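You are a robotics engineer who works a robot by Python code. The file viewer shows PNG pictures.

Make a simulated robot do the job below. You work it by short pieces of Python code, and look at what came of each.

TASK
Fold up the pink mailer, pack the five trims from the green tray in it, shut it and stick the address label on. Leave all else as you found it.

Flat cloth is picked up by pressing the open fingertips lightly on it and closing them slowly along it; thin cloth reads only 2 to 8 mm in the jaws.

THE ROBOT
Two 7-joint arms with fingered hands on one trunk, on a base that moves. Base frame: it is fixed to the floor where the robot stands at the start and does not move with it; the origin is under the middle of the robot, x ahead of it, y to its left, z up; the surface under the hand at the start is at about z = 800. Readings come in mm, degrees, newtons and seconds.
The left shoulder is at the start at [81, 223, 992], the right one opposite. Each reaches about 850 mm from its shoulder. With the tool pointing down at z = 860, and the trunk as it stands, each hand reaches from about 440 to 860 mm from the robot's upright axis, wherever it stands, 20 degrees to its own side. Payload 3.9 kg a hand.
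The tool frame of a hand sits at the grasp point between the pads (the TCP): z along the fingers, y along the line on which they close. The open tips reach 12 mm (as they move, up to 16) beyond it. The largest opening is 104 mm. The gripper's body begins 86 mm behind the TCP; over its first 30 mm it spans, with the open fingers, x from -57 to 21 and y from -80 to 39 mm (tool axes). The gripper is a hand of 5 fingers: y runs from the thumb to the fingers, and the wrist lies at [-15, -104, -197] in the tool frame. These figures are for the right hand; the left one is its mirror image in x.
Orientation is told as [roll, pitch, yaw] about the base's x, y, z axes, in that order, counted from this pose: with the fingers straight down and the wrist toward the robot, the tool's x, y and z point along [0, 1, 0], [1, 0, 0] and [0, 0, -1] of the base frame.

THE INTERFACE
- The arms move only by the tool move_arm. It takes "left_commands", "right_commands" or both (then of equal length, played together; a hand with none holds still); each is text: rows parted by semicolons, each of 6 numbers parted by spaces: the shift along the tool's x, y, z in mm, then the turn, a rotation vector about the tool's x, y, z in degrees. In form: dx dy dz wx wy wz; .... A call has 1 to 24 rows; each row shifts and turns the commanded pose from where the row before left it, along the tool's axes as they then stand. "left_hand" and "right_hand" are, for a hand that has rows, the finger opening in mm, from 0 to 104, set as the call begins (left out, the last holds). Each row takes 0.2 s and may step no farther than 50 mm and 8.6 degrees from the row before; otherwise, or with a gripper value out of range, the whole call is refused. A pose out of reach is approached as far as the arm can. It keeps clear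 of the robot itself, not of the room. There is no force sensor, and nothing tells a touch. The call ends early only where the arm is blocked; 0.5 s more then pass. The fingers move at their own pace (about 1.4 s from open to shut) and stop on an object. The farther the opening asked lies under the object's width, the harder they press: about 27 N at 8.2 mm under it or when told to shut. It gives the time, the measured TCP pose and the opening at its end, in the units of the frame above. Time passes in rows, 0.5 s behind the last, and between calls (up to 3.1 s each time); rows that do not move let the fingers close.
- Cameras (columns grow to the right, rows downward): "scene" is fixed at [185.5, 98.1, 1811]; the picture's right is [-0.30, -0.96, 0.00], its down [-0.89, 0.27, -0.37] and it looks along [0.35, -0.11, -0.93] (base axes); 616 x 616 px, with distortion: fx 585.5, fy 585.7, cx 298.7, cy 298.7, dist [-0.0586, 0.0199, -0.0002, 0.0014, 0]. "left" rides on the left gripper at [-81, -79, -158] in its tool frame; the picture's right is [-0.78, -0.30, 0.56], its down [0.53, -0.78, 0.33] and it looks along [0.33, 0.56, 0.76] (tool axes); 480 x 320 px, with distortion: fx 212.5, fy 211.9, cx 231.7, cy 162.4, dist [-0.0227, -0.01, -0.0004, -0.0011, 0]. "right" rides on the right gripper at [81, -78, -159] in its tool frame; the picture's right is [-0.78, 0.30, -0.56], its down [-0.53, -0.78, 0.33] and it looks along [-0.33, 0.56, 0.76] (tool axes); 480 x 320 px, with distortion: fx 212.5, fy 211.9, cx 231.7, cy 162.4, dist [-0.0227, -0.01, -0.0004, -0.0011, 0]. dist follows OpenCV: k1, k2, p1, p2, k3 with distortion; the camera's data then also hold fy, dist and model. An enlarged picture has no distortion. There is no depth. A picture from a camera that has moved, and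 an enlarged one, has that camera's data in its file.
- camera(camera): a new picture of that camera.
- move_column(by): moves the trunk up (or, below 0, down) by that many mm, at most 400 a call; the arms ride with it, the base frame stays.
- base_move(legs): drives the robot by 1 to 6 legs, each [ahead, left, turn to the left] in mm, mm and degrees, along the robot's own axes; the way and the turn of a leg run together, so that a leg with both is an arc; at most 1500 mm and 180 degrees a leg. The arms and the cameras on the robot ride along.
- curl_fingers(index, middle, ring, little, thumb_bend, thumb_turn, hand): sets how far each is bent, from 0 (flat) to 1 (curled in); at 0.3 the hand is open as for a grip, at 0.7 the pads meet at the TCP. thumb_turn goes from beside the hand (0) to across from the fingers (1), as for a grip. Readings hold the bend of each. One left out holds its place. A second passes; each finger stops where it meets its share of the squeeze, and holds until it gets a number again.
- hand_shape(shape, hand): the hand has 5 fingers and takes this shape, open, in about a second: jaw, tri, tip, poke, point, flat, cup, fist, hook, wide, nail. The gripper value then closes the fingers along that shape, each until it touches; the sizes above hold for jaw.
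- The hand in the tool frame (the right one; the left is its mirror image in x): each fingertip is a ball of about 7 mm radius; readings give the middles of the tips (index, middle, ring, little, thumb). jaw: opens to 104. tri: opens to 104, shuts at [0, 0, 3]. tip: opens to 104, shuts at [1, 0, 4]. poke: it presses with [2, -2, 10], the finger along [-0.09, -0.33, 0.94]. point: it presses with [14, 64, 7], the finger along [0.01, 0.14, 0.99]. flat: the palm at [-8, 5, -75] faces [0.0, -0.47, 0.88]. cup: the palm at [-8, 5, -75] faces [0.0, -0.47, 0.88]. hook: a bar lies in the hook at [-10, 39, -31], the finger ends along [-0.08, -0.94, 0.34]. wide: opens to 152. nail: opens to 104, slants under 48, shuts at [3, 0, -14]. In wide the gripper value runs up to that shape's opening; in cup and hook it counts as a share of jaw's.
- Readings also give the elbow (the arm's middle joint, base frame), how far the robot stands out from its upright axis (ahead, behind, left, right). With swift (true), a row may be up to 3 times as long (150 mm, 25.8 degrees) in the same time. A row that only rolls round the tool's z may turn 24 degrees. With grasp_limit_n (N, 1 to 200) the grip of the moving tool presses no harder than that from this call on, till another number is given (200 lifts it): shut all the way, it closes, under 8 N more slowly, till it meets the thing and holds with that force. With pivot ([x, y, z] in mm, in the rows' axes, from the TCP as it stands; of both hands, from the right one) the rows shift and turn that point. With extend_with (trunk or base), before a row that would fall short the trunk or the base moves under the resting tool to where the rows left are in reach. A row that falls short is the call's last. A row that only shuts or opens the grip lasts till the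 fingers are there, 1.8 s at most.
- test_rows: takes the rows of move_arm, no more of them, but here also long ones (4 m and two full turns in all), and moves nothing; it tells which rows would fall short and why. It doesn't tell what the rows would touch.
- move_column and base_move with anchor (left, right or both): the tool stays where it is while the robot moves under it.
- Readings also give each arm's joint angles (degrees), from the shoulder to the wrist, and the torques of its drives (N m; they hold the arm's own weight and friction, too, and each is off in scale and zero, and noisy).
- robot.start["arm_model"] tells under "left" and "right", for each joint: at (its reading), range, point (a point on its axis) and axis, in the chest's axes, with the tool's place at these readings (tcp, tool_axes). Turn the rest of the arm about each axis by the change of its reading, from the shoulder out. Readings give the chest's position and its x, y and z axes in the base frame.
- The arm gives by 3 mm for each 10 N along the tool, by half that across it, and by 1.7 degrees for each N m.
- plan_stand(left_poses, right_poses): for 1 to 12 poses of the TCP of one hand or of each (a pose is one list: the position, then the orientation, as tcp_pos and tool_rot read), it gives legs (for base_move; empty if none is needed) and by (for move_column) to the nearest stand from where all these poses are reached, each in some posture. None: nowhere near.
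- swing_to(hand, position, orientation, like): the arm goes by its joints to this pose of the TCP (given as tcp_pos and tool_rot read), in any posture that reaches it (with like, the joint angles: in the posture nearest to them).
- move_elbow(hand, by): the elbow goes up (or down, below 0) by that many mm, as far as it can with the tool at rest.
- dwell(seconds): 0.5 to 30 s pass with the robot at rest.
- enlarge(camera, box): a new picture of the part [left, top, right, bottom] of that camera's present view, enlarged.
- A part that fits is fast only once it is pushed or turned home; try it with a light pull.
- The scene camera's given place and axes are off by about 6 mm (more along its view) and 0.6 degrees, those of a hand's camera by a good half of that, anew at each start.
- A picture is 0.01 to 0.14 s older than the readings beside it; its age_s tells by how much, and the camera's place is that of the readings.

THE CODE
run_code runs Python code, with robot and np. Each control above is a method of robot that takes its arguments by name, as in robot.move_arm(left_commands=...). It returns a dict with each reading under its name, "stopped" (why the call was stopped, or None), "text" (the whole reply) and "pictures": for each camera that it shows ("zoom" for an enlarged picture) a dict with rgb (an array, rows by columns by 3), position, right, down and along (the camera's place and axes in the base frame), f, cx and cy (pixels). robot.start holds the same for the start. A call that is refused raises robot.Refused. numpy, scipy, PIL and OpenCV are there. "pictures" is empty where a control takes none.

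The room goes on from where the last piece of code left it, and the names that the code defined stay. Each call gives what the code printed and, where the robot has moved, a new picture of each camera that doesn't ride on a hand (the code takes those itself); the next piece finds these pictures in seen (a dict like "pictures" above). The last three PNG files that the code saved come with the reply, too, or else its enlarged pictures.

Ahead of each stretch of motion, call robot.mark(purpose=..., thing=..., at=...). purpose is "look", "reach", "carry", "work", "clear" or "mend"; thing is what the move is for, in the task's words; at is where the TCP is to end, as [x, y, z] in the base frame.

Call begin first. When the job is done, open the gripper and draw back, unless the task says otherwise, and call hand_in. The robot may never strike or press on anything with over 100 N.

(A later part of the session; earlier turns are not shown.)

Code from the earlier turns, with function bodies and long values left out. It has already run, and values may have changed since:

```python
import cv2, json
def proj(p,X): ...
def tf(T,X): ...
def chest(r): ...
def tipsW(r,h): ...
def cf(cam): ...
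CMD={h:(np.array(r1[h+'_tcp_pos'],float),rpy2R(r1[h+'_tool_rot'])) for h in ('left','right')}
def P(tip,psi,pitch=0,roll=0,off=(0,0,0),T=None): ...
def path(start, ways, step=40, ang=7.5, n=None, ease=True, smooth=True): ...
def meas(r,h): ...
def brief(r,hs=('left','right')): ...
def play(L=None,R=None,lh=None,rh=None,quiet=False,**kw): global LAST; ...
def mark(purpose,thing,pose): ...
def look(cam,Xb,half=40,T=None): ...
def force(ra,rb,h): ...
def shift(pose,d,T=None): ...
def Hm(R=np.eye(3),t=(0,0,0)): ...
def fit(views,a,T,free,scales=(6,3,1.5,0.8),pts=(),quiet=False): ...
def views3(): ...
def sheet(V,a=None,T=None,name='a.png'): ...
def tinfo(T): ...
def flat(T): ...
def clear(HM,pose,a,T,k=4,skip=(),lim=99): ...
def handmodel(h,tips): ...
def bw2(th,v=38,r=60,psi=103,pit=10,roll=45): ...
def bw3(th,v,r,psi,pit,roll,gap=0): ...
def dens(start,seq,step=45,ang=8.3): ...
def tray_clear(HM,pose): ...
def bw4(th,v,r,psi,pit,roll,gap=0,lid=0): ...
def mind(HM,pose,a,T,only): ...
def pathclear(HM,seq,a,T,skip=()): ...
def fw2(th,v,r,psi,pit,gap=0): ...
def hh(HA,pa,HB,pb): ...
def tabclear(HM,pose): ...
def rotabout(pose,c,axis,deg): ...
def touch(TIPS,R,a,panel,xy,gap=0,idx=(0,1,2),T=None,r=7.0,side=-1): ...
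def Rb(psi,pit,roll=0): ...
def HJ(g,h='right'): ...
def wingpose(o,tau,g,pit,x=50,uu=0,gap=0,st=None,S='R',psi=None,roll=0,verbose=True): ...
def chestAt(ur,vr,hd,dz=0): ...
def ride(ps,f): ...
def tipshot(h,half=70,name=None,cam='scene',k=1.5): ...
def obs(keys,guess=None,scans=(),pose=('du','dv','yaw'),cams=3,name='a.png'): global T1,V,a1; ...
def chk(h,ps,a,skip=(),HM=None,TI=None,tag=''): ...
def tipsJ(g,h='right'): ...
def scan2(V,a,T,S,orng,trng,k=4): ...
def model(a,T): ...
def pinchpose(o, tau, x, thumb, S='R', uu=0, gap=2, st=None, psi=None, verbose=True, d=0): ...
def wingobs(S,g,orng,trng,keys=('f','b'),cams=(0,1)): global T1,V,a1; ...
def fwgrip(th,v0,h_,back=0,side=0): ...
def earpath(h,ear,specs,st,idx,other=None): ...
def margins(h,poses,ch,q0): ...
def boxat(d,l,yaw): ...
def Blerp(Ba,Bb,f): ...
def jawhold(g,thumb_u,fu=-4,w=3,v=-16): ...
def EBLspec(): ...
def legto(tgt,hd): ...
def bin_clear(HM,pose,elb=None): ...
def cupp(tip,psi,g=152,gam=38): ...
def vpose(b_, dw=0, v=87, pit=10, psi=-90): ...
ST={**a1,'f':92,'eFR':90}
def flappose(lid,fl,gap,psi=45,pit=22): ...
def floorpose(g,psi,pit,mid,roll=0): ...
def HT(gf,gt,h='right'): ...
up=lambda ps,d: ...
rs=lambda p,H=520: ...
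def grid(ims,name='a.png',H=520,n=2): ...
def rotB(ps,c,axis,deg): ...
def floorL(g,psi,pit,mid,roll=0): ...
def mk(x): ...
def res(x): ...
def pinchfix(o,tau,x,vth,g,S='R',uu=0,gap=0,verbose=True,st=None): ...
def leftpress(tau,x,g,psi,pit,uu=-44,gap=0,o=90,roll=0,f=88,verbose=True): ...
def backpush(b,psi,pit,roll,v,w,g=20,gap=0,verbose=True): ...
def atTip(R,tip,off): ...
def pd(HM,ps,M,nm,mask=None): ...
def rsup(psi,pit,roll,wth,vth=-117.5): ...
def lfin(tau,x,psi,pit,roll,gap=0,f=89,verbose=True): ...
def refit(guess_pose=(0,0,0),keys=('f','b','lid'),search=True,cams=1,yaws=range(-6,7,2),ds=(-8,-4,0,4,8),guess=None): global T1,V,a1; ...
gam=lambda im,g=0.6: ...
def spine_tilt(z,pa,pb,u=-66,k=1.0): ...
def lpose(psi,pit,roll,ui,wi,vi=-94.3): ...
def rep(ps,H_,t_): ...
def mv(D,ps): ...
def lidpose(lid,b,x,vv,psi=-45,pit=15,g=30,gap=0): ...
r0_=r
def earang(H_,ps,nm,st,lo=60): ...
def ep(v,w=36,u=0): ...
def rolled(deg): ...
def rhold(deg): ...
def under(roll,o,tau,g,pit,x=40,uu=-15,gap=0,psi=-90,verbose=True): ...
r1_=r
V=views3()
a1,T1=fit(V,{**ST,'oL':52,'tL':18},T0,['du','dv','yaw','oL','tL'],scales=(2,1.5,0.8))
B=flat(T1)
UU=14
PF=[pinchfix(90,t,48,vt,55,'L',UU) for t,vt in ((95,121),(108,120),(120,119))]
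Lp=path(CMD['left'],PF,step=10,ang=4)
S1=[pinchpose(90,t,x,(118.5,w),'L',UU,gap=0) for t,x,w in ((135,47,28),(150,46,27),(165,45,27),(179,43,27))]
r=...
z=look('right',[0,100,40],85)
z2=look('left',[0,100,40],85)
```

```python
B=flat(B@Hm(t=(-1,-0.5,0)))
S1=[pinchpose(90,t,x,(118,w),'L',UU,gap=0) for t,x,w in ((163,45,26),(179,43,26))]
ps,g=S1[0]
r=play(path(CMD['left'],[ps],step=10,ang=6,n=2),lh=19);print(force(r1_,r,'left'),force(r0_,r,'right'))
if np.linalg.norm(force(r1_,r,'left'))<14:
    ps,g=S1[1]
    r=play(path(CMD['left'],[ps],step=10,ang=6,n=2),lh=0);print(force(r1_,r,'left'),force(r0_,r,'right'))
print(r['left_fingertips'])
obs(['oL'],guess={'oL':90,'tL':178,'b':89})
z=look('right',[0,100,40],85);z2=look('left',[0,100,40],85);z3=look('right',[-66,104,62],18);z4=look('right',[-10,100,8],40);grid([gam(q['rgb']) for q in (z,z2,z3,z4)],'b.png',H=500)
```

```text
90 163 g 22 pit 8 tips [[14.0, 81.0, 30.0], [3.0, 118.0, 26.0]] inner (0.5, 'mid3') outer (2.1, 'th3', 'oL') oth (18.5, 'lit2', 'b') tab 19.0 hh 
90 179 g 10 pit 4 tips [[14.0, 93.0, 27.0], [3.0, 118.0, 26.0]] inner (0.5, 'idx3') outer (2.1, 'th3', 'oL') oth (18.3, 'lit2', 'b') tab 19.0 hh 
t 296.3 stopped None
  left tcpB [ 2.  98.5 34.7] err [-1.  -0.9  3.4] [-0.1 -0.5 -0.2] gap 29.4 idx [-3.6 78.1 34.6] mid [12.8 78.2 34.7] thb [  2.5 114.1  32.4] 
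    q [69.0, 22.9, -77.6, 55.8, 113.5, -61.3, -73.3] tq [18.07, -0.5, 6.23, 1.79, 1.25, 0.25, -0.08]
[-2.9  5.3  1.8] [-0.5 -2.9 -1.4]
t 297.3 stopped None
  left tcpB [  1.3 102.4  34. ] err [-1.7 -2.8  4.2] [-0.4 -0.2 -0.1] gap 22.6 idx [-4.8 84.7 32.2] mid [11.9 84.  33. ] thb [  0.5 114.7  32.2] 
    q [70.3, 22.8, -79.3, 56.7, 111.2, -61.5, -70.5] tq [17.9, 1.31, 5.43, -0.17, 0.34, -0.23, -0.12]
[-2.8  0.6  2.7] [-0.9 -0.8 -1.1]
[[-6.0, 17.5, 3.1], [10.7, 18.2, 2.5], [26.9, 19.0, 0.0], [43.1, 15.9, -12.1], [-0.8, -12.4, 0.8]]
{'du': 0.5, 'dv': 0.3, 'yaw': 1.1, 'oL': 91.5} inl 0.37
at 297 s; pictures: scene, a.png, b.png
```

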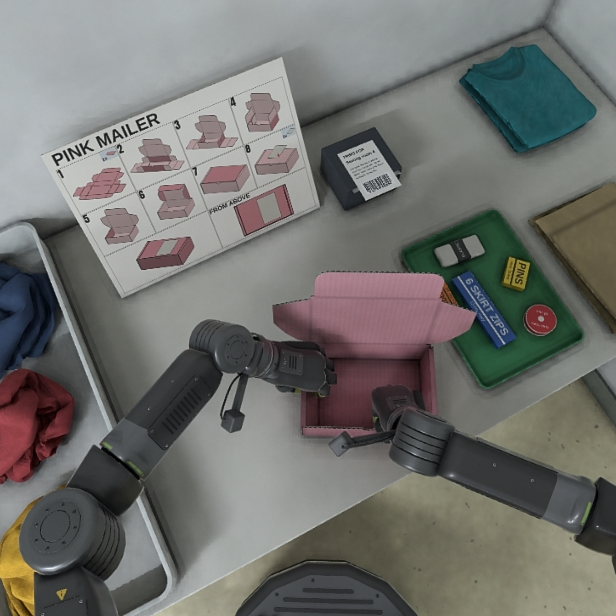

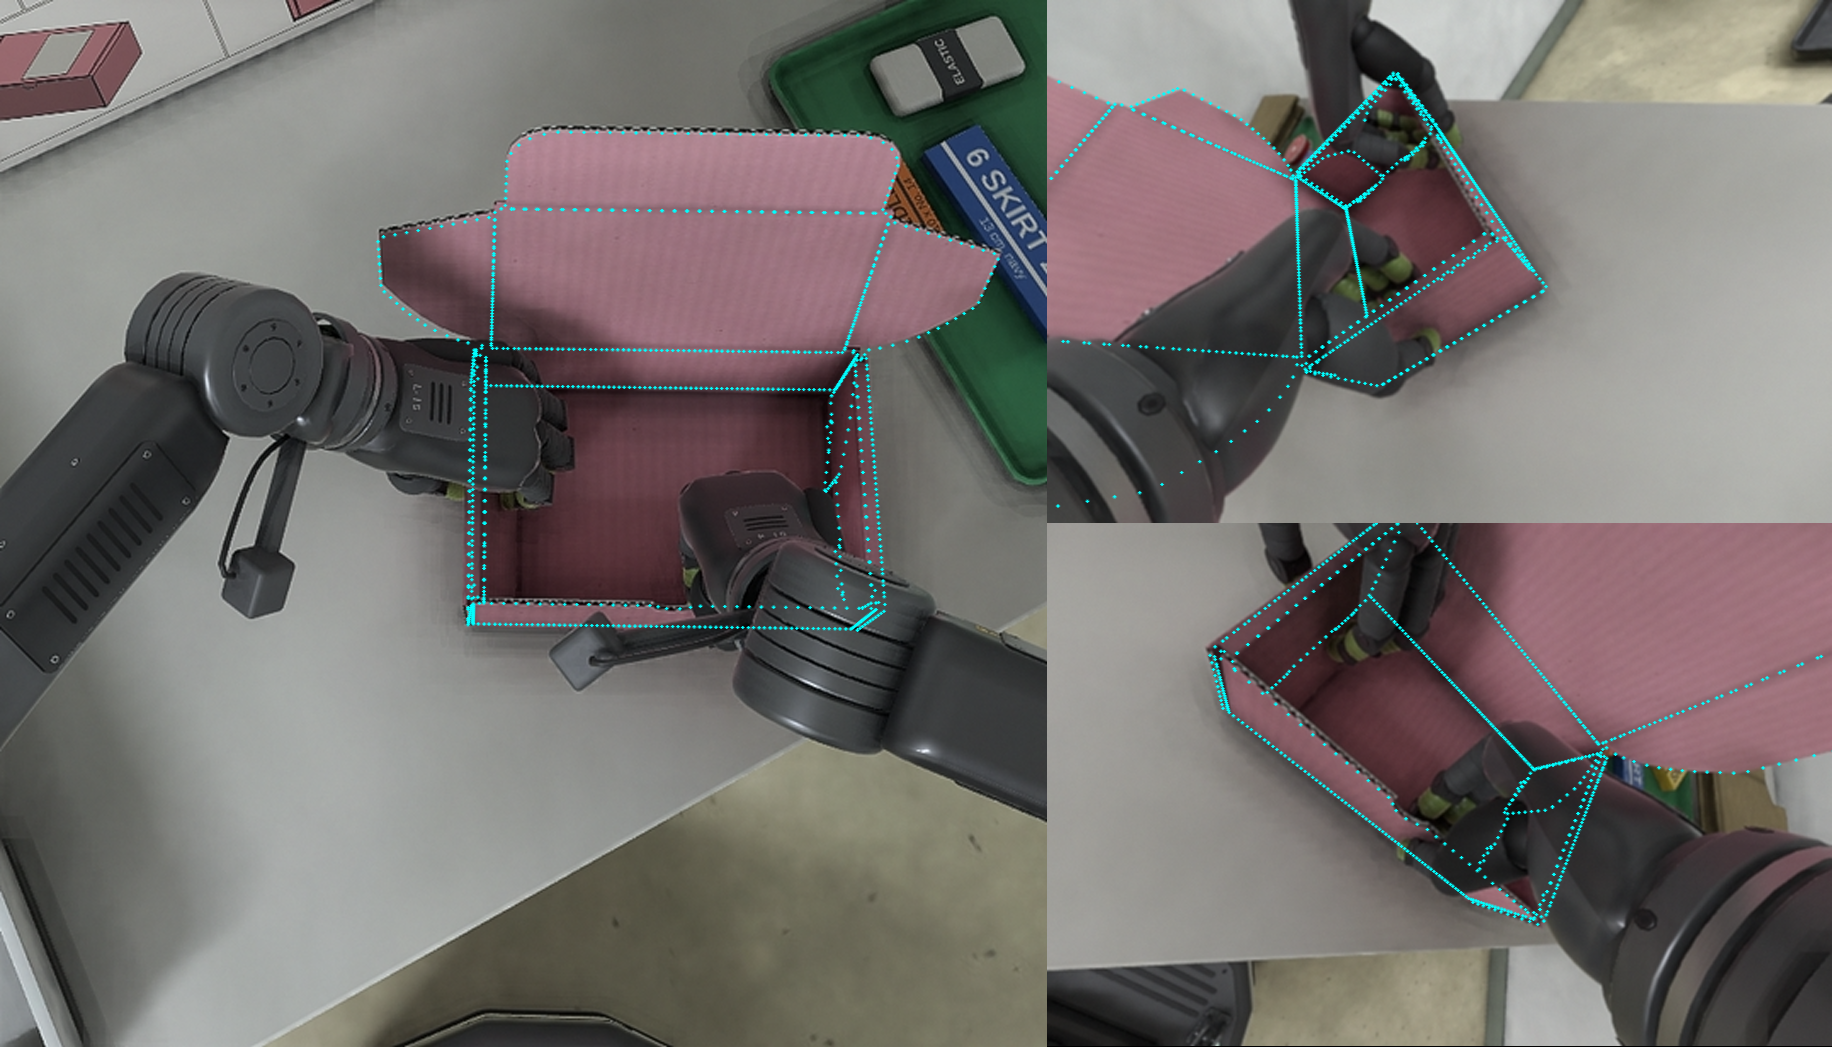

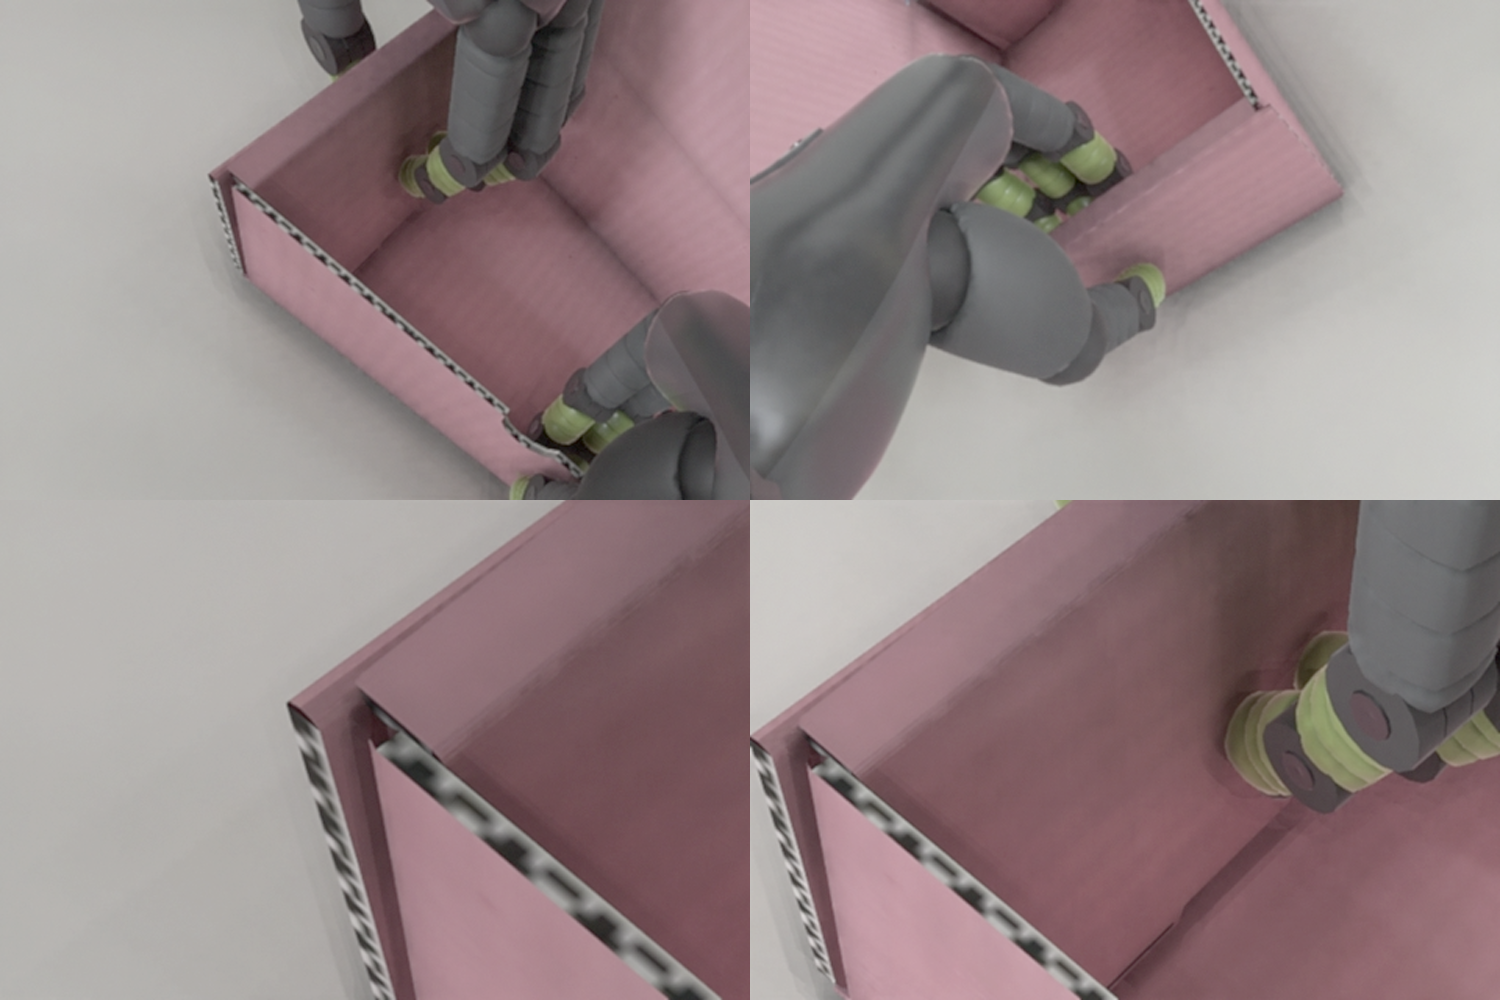

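```python
r=robot.dwell(seconds=1.0);LAST=r;brief(r);print(r['left_fingertips'])
z=look('right',[0,100,40],85);z2=look('scene',[-30,95,30],50);z3=look('right',[-66,104,62],18);z4=look('right',[-10,92,8],40);grid([gam(q['rgb']) for q in (z,z2,z3,z4)],'b.png',H=500)
```

```text
t 298.3 stopped None
  left tcpB [  2.  105.9  33.2] err [-1.   0.7  3.4] [-0.1 -0.5 -0.2] gap 15.2 idx [-3.7 94.9 32.4] mid [13.3 94.3 32.2] thb [  1.5 113.   33. ] 
    q [70.3, 22.9, -79.4, 56.6, 111.1, -61.6, -70.7] tq [18.74, -1.79, 6.59, 2.04, 1.48, 0.14, -0.04]
  right tcpB [-62.5 -26.9  32.3] err [ 0.6 -0.6 -0.2] [-0.3 -0.4 -0.3] gap 0.0 idx [-61.4 -21.8  28.3] mid [-60.2 -37.6  28.8] thb [-72.9 -27.5  32. ] 
    q [72.9, 27.1, -89.1, 93.3, 52.4, -73.0, 64.3] tq [18.11, -1.52, 7.28, 3.04, -0.2, 0.98, 0.09]
[[-5.7, 11.0, 1.5], [11.3, 11.5, 1.9], [26.6, 14.1, -0.9], [42.1, 14.2, -12.1], [-0.6, -7.0, -0.3]]
at 298 s; pictures: scene, b.png
```

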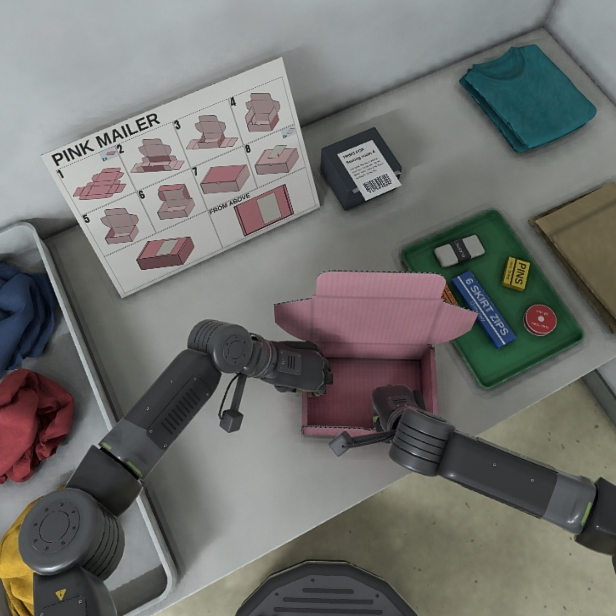

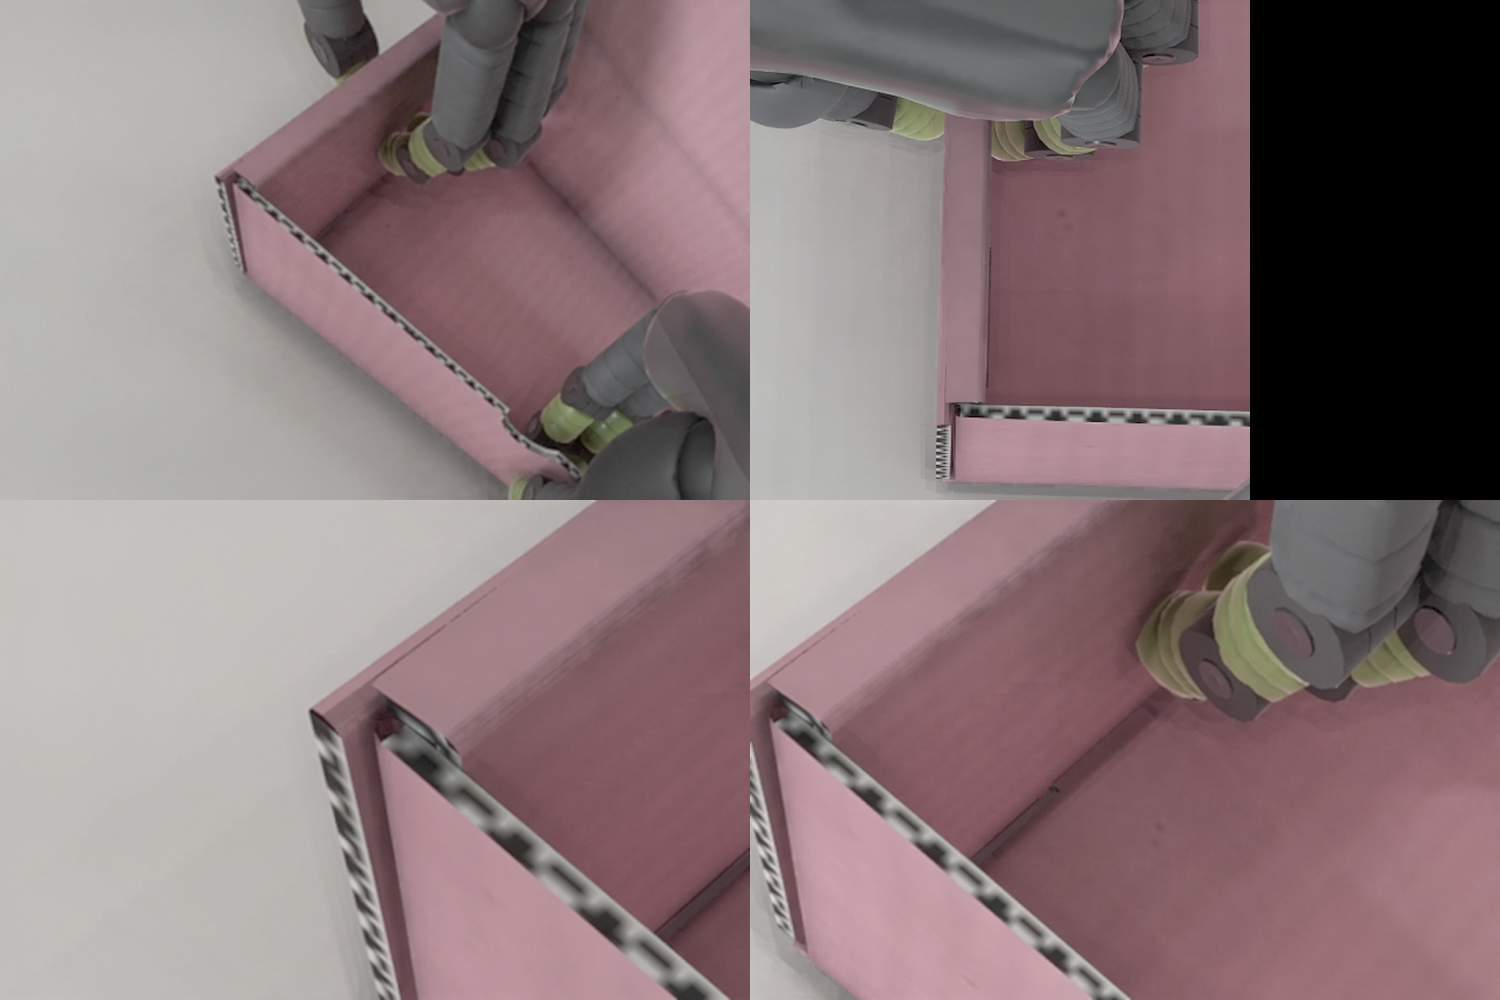

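```python
k=500/z3['rgb'].shape[0];print(spine_tilt(z3,(375,188),(460,245),-66,k))
HLp=handmodel('left',LAST['left_fingertips']);lp=meas(LAST,'left')
up=P([-76,30,112],8,8)
Rp=path(CMD['right'],[shift(CMD['right'],[-4,0,55]),up],step=30)
print([(clear(HJ(34),b,{**ST,'tL':180},B,1)[0][:3],hh(HJ(34),b,HLp,lp)) for b in Rp],margins('right',Rp,chest(LAST),LAST['right_joint angles']))
```

```text
([[-66.0, 104.0, 72.4], [-66.0, 97.0, 75.1]], array([ 0. , -7.1,  2.7]), np.float64(159.3))
[((12.0, 'th3', 'f'), (61.9, 'idx1', 'mid1')), ((16.3, 'idx3', 'f'), (69.4, 'idx2', 'mid1')), ((21.3, 'idx3', 'f'), (64.8, 'idx2', 'idx1')), ((26.9, 'idx3', 'f'), (53.3, 'idx2', 'idx1')), ((35.0, 'idx3', 'f'), (43.9, 'idx2', 'idx1')), ((38.6, 'idx3', 'f'), (41.9, 'idx2', 'idx1'))] [41, 38, 38, 37, 34, 32]
at 298 s; pictures: none, as the robot has not moved
```

```python
mark('reach','top of the left side wall',up)
r=play(R=[CMD['right']]+Rp,rh=34,quiet=True)
r=robot.hand_shape(shape='poke',hand='right');LAST=r;brief(r);print(r['right_fingertips'],r['right_bend'])
refit(keys=('lid',),guess={'oL':90,'tL':180,'b':88,'f':87},yaws=range(-4,5,2),ds=(-4,-2,0,2,4))
z=look('right',[-40,100,90],85);z2=look('left',[-50,60,100],100);grid([gam(q['rgb']) for q in (z,z2)],'b.png',H=560)
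```

```text
t 302.9 stopped None
  left tcpB [  1.3 104.2  34. ] err [-1.7 -1.   4.2] [-0.3 -0.3 -0. ] gap 8.7 idx [-6.2 93.6 31.8] mid [11.9 93.4 31.8] thb [ -0.1 111.3  32.8] 
    q [70.1, 22.6, -79.4, 56.2, 111.2, -61.5, -70.8] tq [17.13, 1.78, 5.15, 0.42, 0.45, -0.1, -0.06]
  right tcpB [-78.2  30.6 109.6] err [-2.2  0.6 -2.4] [0.  0.1 0.1] gap 0.0 idx [-71.3  33.5 104.7] mid [-85.4  20.8 149.7] thb [-85.5  40.  148.7] 
    q [75.6, 24.7, -90.6, 111.9, 29.1, -81.8, 83.5] tq [16.78, -0.31, 6.82, 2.16, -0.86, 0.08, -0.03]
[[1.9, 6.5, 5.8], [-8.7, -2.9, -40.9], [-25.6, -7.3, -51.8], [-39.8, -10.2, -55.5], [10.3, -0.4, -39.5]] [0.67, 0.9, 0.93, 0.92, 1.0, 0.95]
{'du': 2.6, 'dv': 0.5, 'yaw': -0.6, 'lid': -10.4} inl 0.55
pose in B [ 6.6 -3.3  2.2] [0.  0.  3.4]
at 303 s; pictures: scene, a.png, b.png
```

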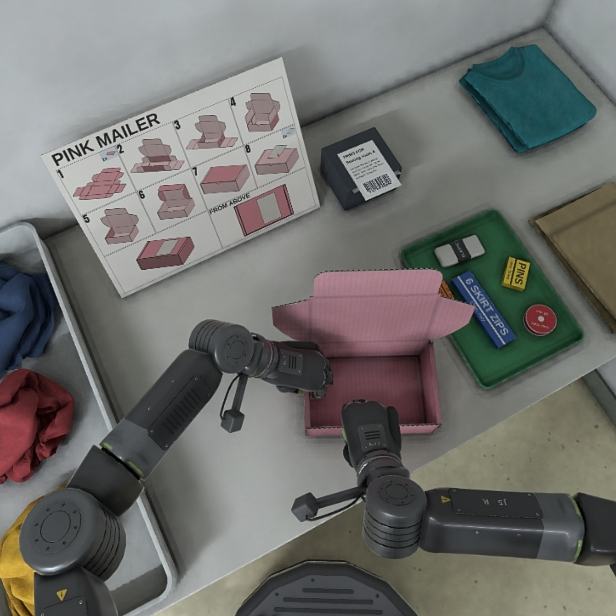

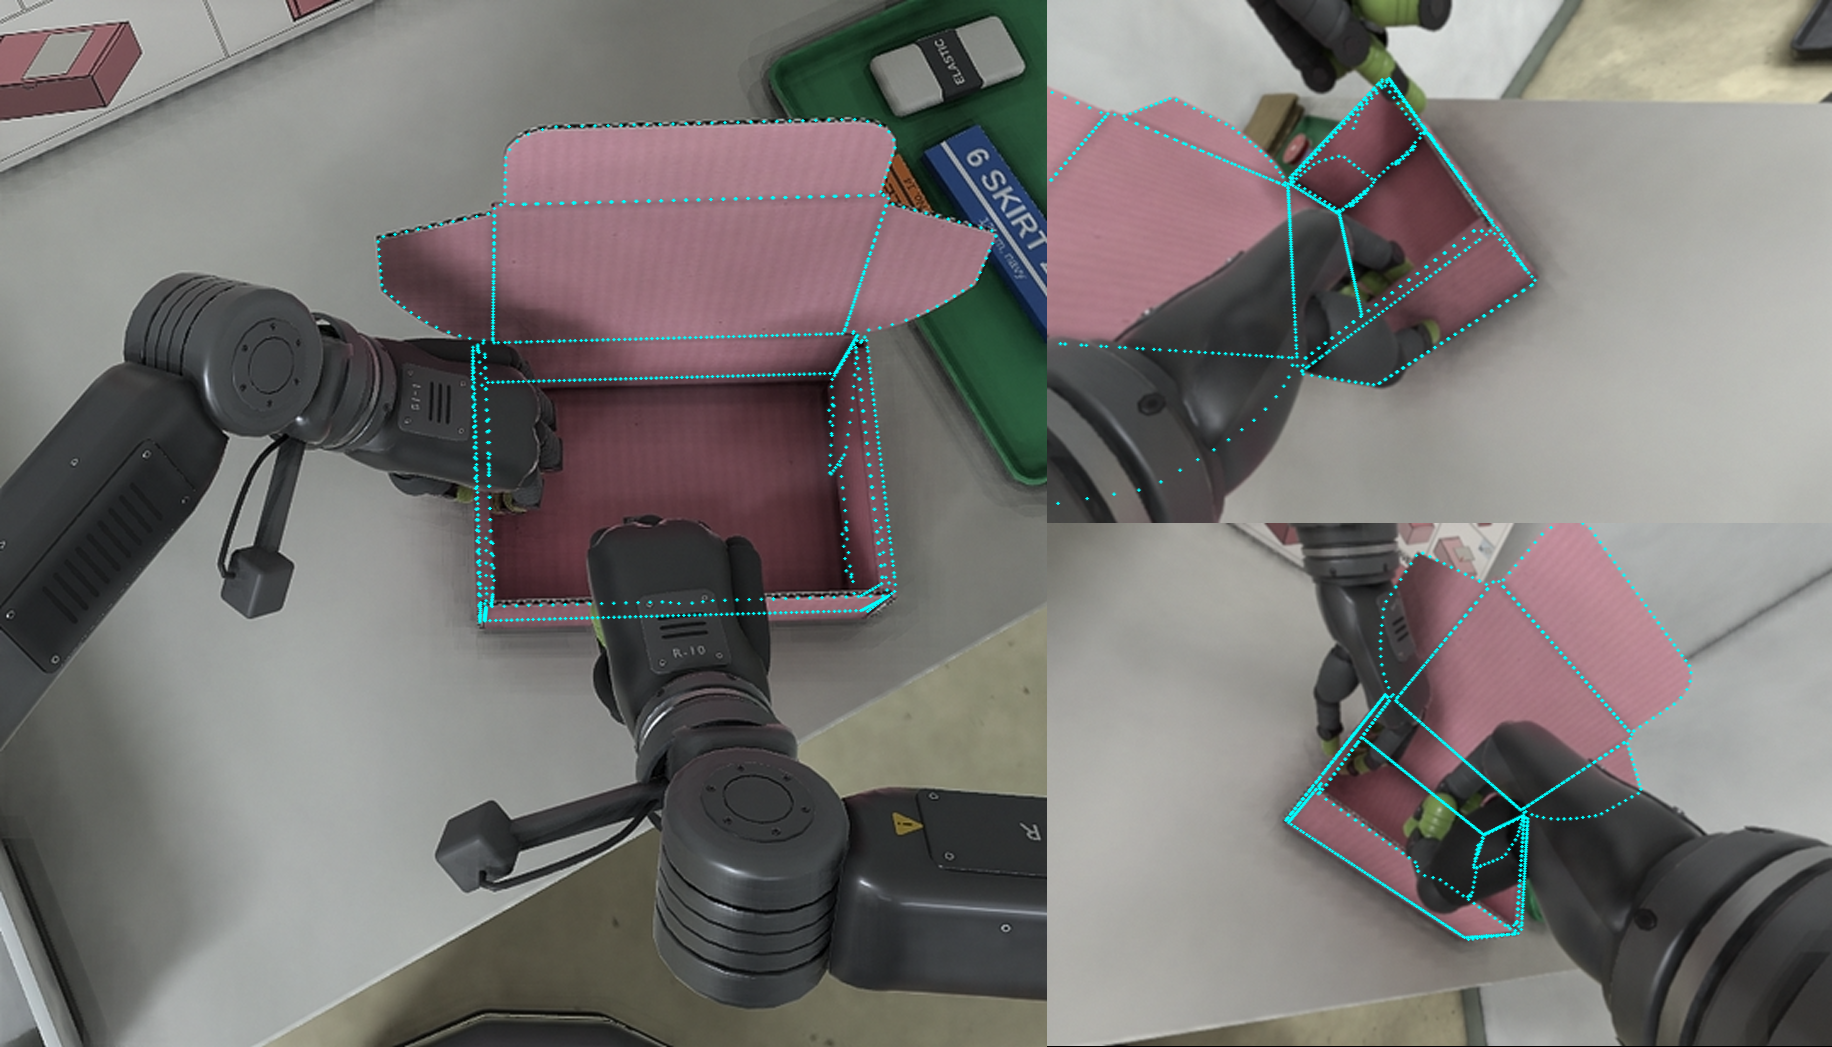

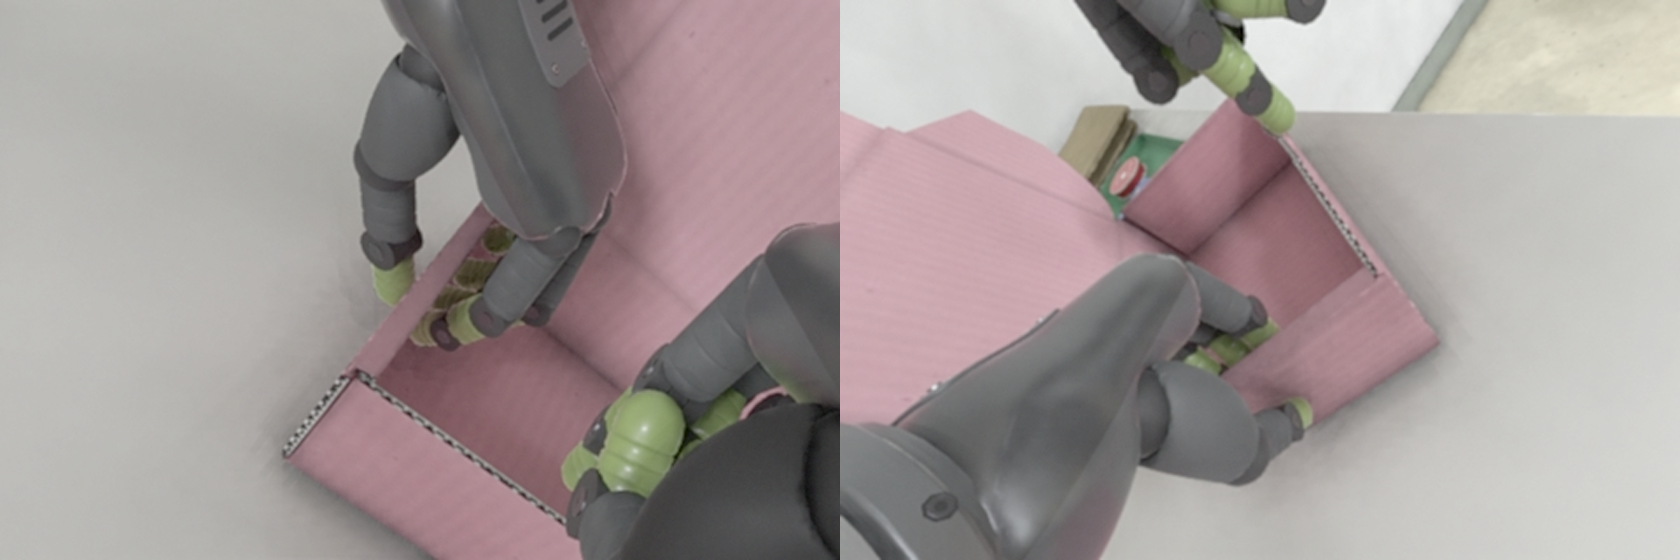

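```python
ST.update(oL=90,tL=180,dL=-21,eFL=90,eBL=90,b=88,f=89,lid=-11)
a1,T1=fit(V,ST,T1,['du','dv','yaw','f','b','lid'],scales=(2,1.5,0.8));tinfo(T1);sheet(V,a1,T1)
B=flat(T1);brief(LAST)
PKT=np.array(LAST['right_fingertips']);HPK=handmodel('right',PKT);HLp=handmodel('left',LAST['left_fingertips']);lp=meas(LAST,'left')
ch=chest(LAST);qR=LAST['right_joint angles']
for psi in (10,25,40):
    for pit in (5,15):
        for uu in (-42,-50):
            ps=P([uu,104,78],psi,pit,off=PKT[0]);print(psi,pit,uu,hh(HPK,ps,HLp,lp),margins('right',[ps],ch,qR))
```

```text
{'du': -0.0, 'dv': -0.4, 'yaw': -0.0, 'f': 87.7, 'b': 88.1, 'lid': -10.6} inl 0.4
pose in B [ 6.5 -3.7  2.2] [0.  0.  3.4]
t 302.9 stopped None
  left tcpB [  1. 108.  34.] err [-1.8 -0.9  4.2] [-0.3 -0.3 -0. ] gap 8.7 idx [-7.1 97.9 31.8] mid [11.  96.6 31.8] thb [  0.1 115.2  32.8] 
    q [70.1, 22.6, -79.4, 56.2, 111.2, -61.5, -70.8] tq [17.13, 1.78, 5.15, 0.42, 0.45, -0.1, -0.06]
  right tcpB [-82.6  39.2 109.6] err [-2.2  0.7 -2.4] [0.  0.1 0.1] gap 0.0 idx [-75.6  41.7 104.7] mid [-90.4  29.8 149.7] thb [-89.3  49.  148.7] 
    q [75.6, 24.7, -90.6, 111.9, 29.1, -81.8, 83.5] tq [16.78, -0.31, 6.82, 2.16, -0.86, 0.08, -0.03]
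10 5 -42 (-10.1, 'mid1', 'palm') [37]
10 5 -50 (-2.3, 'mid1', 'palm') [37]
10 15 -42 (-4.4, 'mid1', 'palm') [39]
10 15 -50 (3.4, 'mid1', 'palm') [39]
25 5 -42 (-10.6, 'mid1', 'palm') [41]
25 5 -50 (-2.9, 'mid1', 'palm') [42]
25 15 -42 (-6.0, 'mid1', 'palm') [43]
25 15 -50 (1.9, 'mid1', 'palm') [41]
40 5 -42 (-9.6, 'mid1', 'palm') [44]
40 5 -50 (-3.2, 'ring1', 'palm') [44]
40 15 -42 (-6.0, 'mid1', 'palm') [46]
40 15 -50 (2.0, 'mid1', 'palm') [44]
at 303 s; pictures: a.png
```

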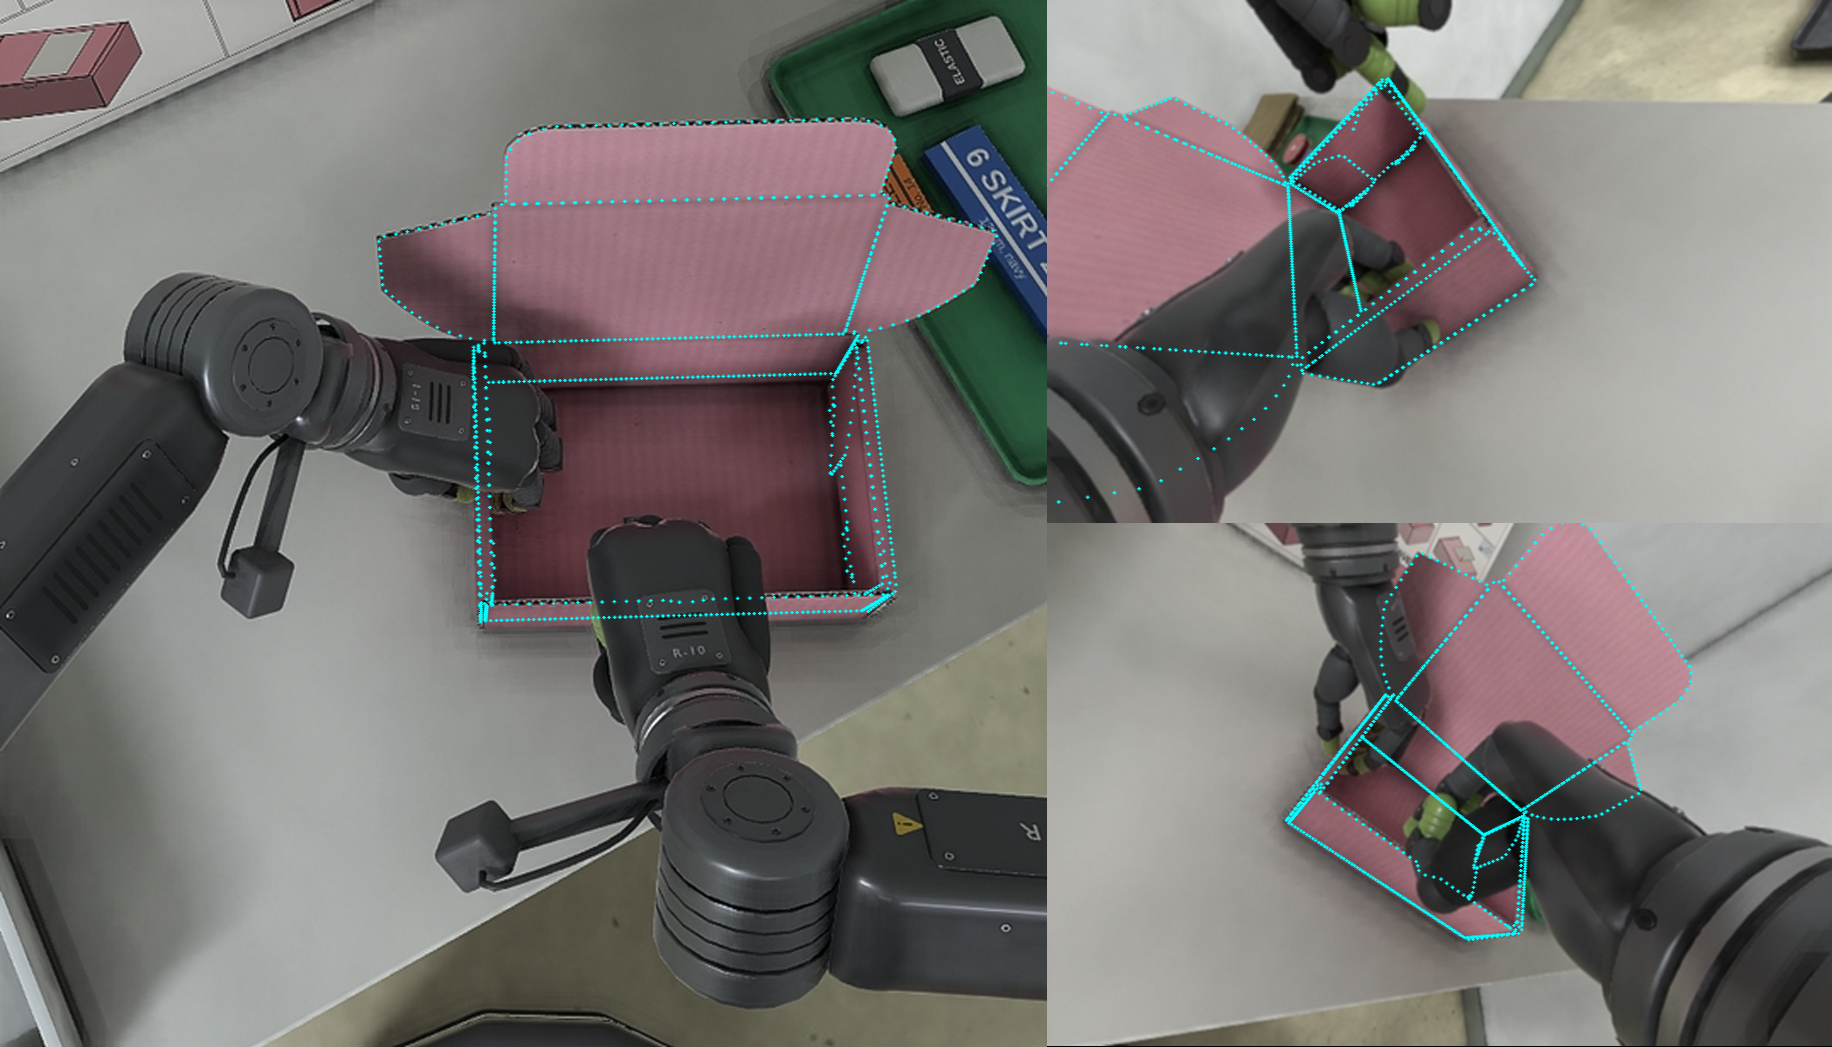

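```python
def pk(w,v=104,u=-52): return P([u,v,w],22,28,off=PKT[0])
CMD['right']=shift(CMD['right'],[-0.5,0.3,-1.2])
print(hh(HPK,pk(76),HLp,lp),hh(HPK,pk(90),HLp,lp),clear(HPK,pk(78),ST,B,4),margins('right',[pk(78)],ch,qR))
Rp=path(CMD['right'],[pk(98,96,-58),pk(85)],step=25,ang=7)
print([hh(HPK,b,HLp,lp)[0] for b in Rp])
mark('reach','top of the left side wall',Rp[-1])
r=play(R=Rp);rp0=r
z=look('right',[-52,104,75],30);z2=look('left',[-52,104,75],30);z3=look('scene',[-52,104,75],50);z4=cf('right')
ims=[]
for q in (z,z2,z3,z4):
    im=gam(q['rgb']).copy()
    for X,c in ((tipsW(r,'right')[0],(255,0,0)),*[(tf(B,[u,v,w]),(0,255,255)) for u in (-66,-52,-38) for v,w in ((108,71.5),(102,74))]):
        uv=proj(q,X)[0];cv2.circle(im,(int(uv[0]),int(uv[1])),2,c,-1)
    ims.append(im)
grid(ims,'b.png',H=500)
```

```text
(11.4, 'mid1', 'palm') (15.2, 'mid1', 'palm') [(-0.9, 'idx3', 'iL', 'in', (-6, 52)), (-0.9, 'idx3', 'sL', 'out', (6, 52)), (2.0, 'idx3', 'oL', 'in', (77, 52)), (5.0, 'idx3', 'eFL', 'in', (18, 76))] [37]
[46.9, 39.0, 31.8, 27.1, 19.6, 13.4]
t 304.5 stopped None
  right tcpB [-58.7 100.8  86.6] err [ 0.4  1.7 -0.5] [-0.1  0.2  0. ] gap 0.0 idx [-58.7 103.3  84.2] mid [-79.2  84.2 126.2] thb [-81.1  99.1 122.2] 
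    q [68.8, 23.2, -97.2, 107.9, -1.3, -62.1, 86.1] tq [15.58, -1.0, 7.03, 2.96, -1.1, 0.16, 0.08]
at 305 s; pictures: scene, b.png
```

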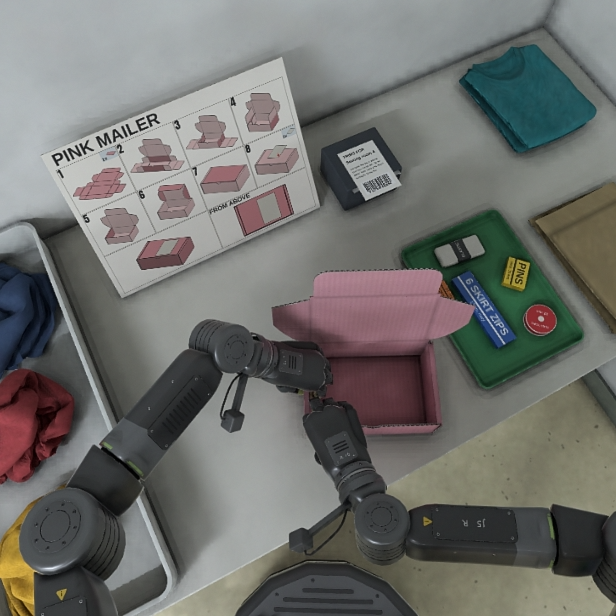

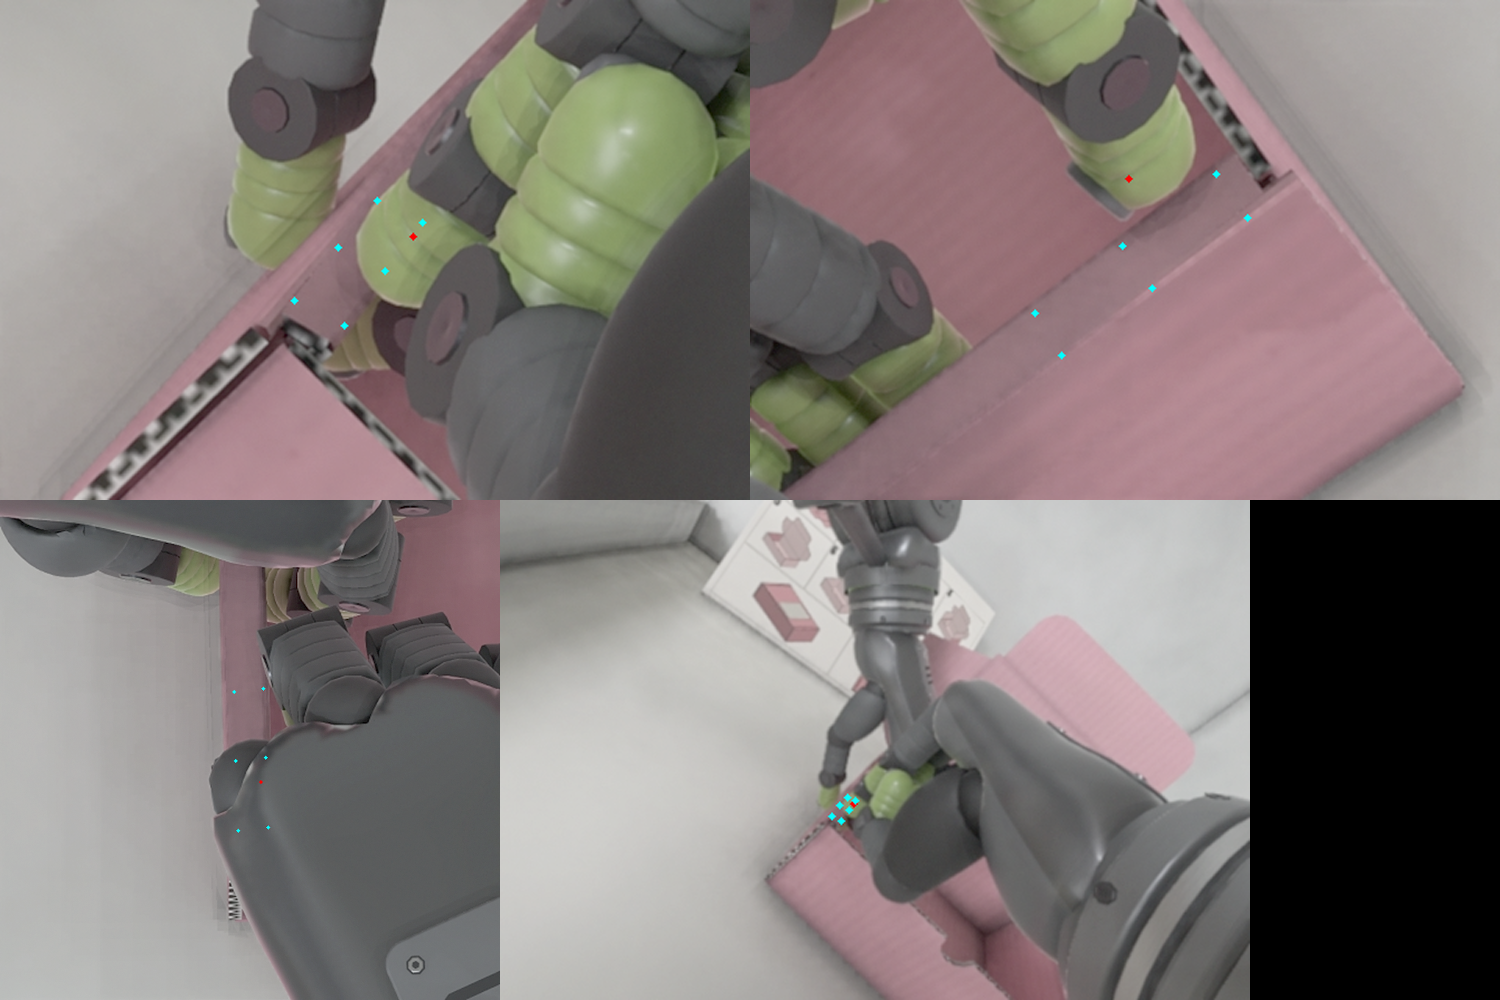

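```python
PKT=np.array(LAST['right_fingertips']);HPK=handmodel('right',PKT);print(PKT[0])
p0=shift(CMD['right'],[5,0.8,0]);print(hh(HPK,shift(p0,[0,0,-6]),HLp,lp))
l0=CMD['left'];lp0=LAST
mark('work','top of the left side wall',shift(p0,[0,0,-7]))
def peek(name='b.png'):
    z=look('right',[-60,104,68],22);z2=look('left',[-52,104,70],30);grid([gam(q['rgb']) for q in (z,z2)],name,H=560);return z,z2
r=play([l0,shift(l0,[0,0,-1.5]),shift(l0,[0,0,-3]),shift(l0,[0,0,-3])],[shift(p0,[-1,0,-2]),shift(p0,[0,0,-7]),shift(p0,[0,0,-12]),shift(p0,[0,0,-15])])
print(force(rp0,r,'right'),force(lp0,r,'left'),r['right_fingertips'][0]);z,z2=peek()
```

```text
[ 2.3 -0.3  2.6]
(11.1, 'mid1', 'palm')
t 305.7 stopped None
  left tcpB [  0.7 108.1  33.5] err [-2.1 -0.8  6.7] [-0.3 -0.5 -0. ] gap 7.9 idx [-8.2 98.  30.8] mid [10.1 96.9 30.6] thb [  0.1 114.9  31.2] 
    q [70.2, 22.4, -79.3, 55.8, 111.2, -61.7, -70.9] tq [15.06, 1.11, 4.42, 0.57, 0.29, -0.38, -0.07]
  right tcpB [-55.7 101.4  77.5] err [-1.5  1.6  5.4] [ 0.1 -0.5  0.2] gap 0.0 idx [-55.1 104.1  75.4] mid [-76.5  84.4 116.8] thb [-78.4  99.4 112.9] 
    q [68.2, 22.9, -97.9, 105.8, -3.1, -60.1, 87.4] tq [11.07, 1.48, 1.97, 0.14, 0.79, -0.54, -0.16]
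[-1.3  1.9 12.1] [1.2 0.7 3.1] [2.3, 0.3, 2.6]
at 306 s; pictures: scene, b.png
```

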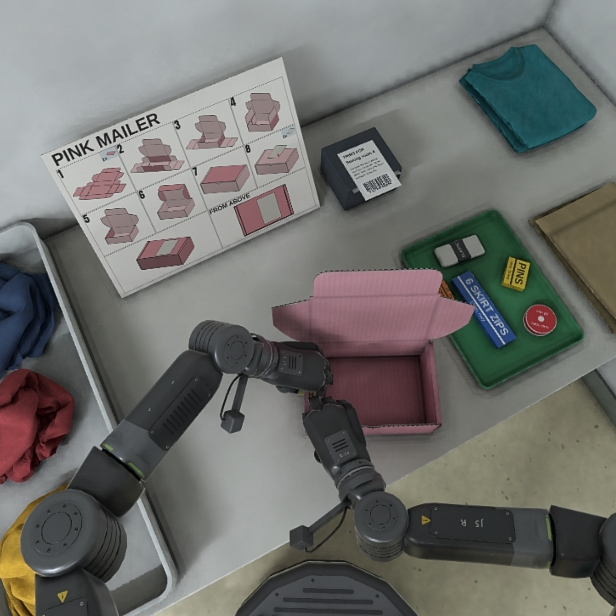

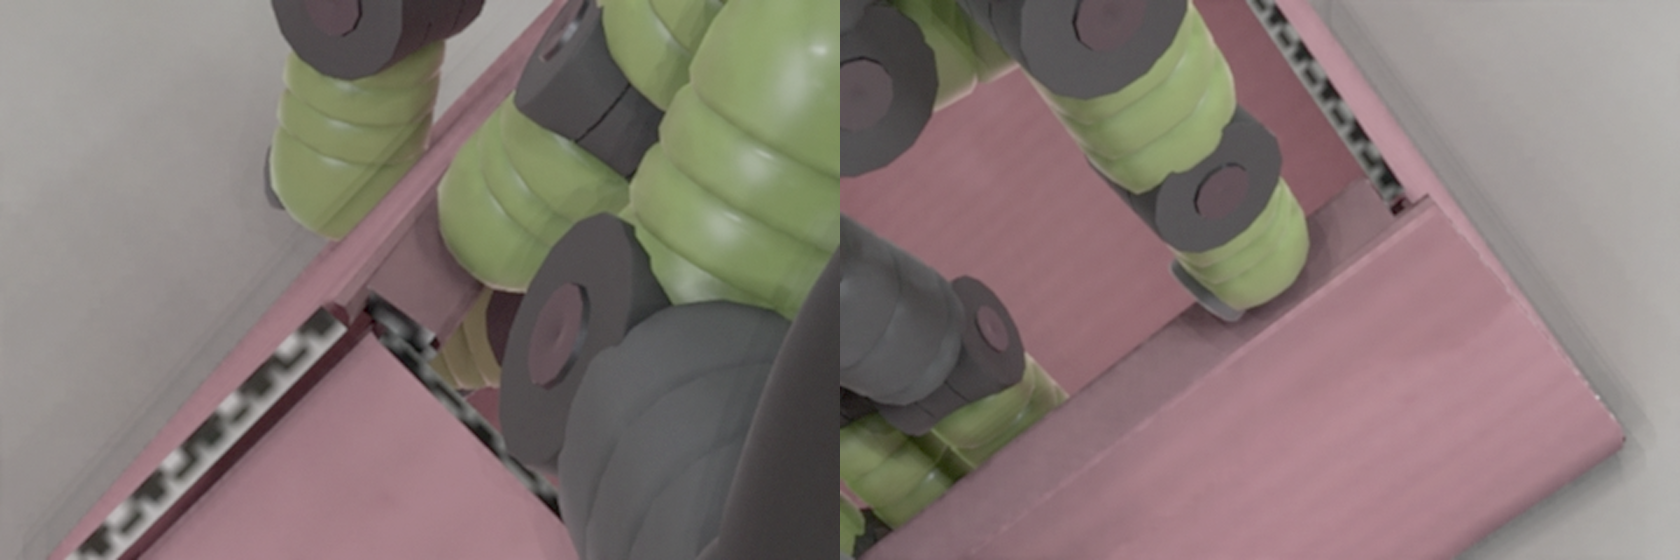

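```python
k=560/z['rgb'].shape[0];print(spine_tilt(z,(370,292),(440,342),-66,k))
r=play(R=[shift(p0,[0.7,-0.5,-19]),shift(p0,[1.2,-1,-23]),shift(p0,[1.5,-1.2,-25])])
print(force(rp0,r,'right'),force(lp0,r,'left'),r['right_fingertips'][0]);z,z2=peek()
```

```text
([[-66.0, 106.7, 68.3], [-66.0, 100.2, 69.5]], array([ 0. , -6.5,  1.2]), np.float64(169.5))
t 306.8 stopped None
  right tcpB [-55.4 101.2  78.2] err [-2.8  2.5 16.1] [ 0.3 -1.1  0.4] gap 0.0 idx [-53.9 102.8  75.1] mid [-76.5  83.9 117.2] thb [-79.1  97.  112.5] 
    q [67.6, 23.0, -97.7, 105.5, -4.1, -59.6, 87.6] tq [5.07, 2.98, -1.97, -2.43, 2.3, -0.82, -0.34]
[-4.1  1.  24.3] [2.2 0.9 1.6] [0.9, 0.2, 3.7]
at 307 s; pictures: scene, b.png
```

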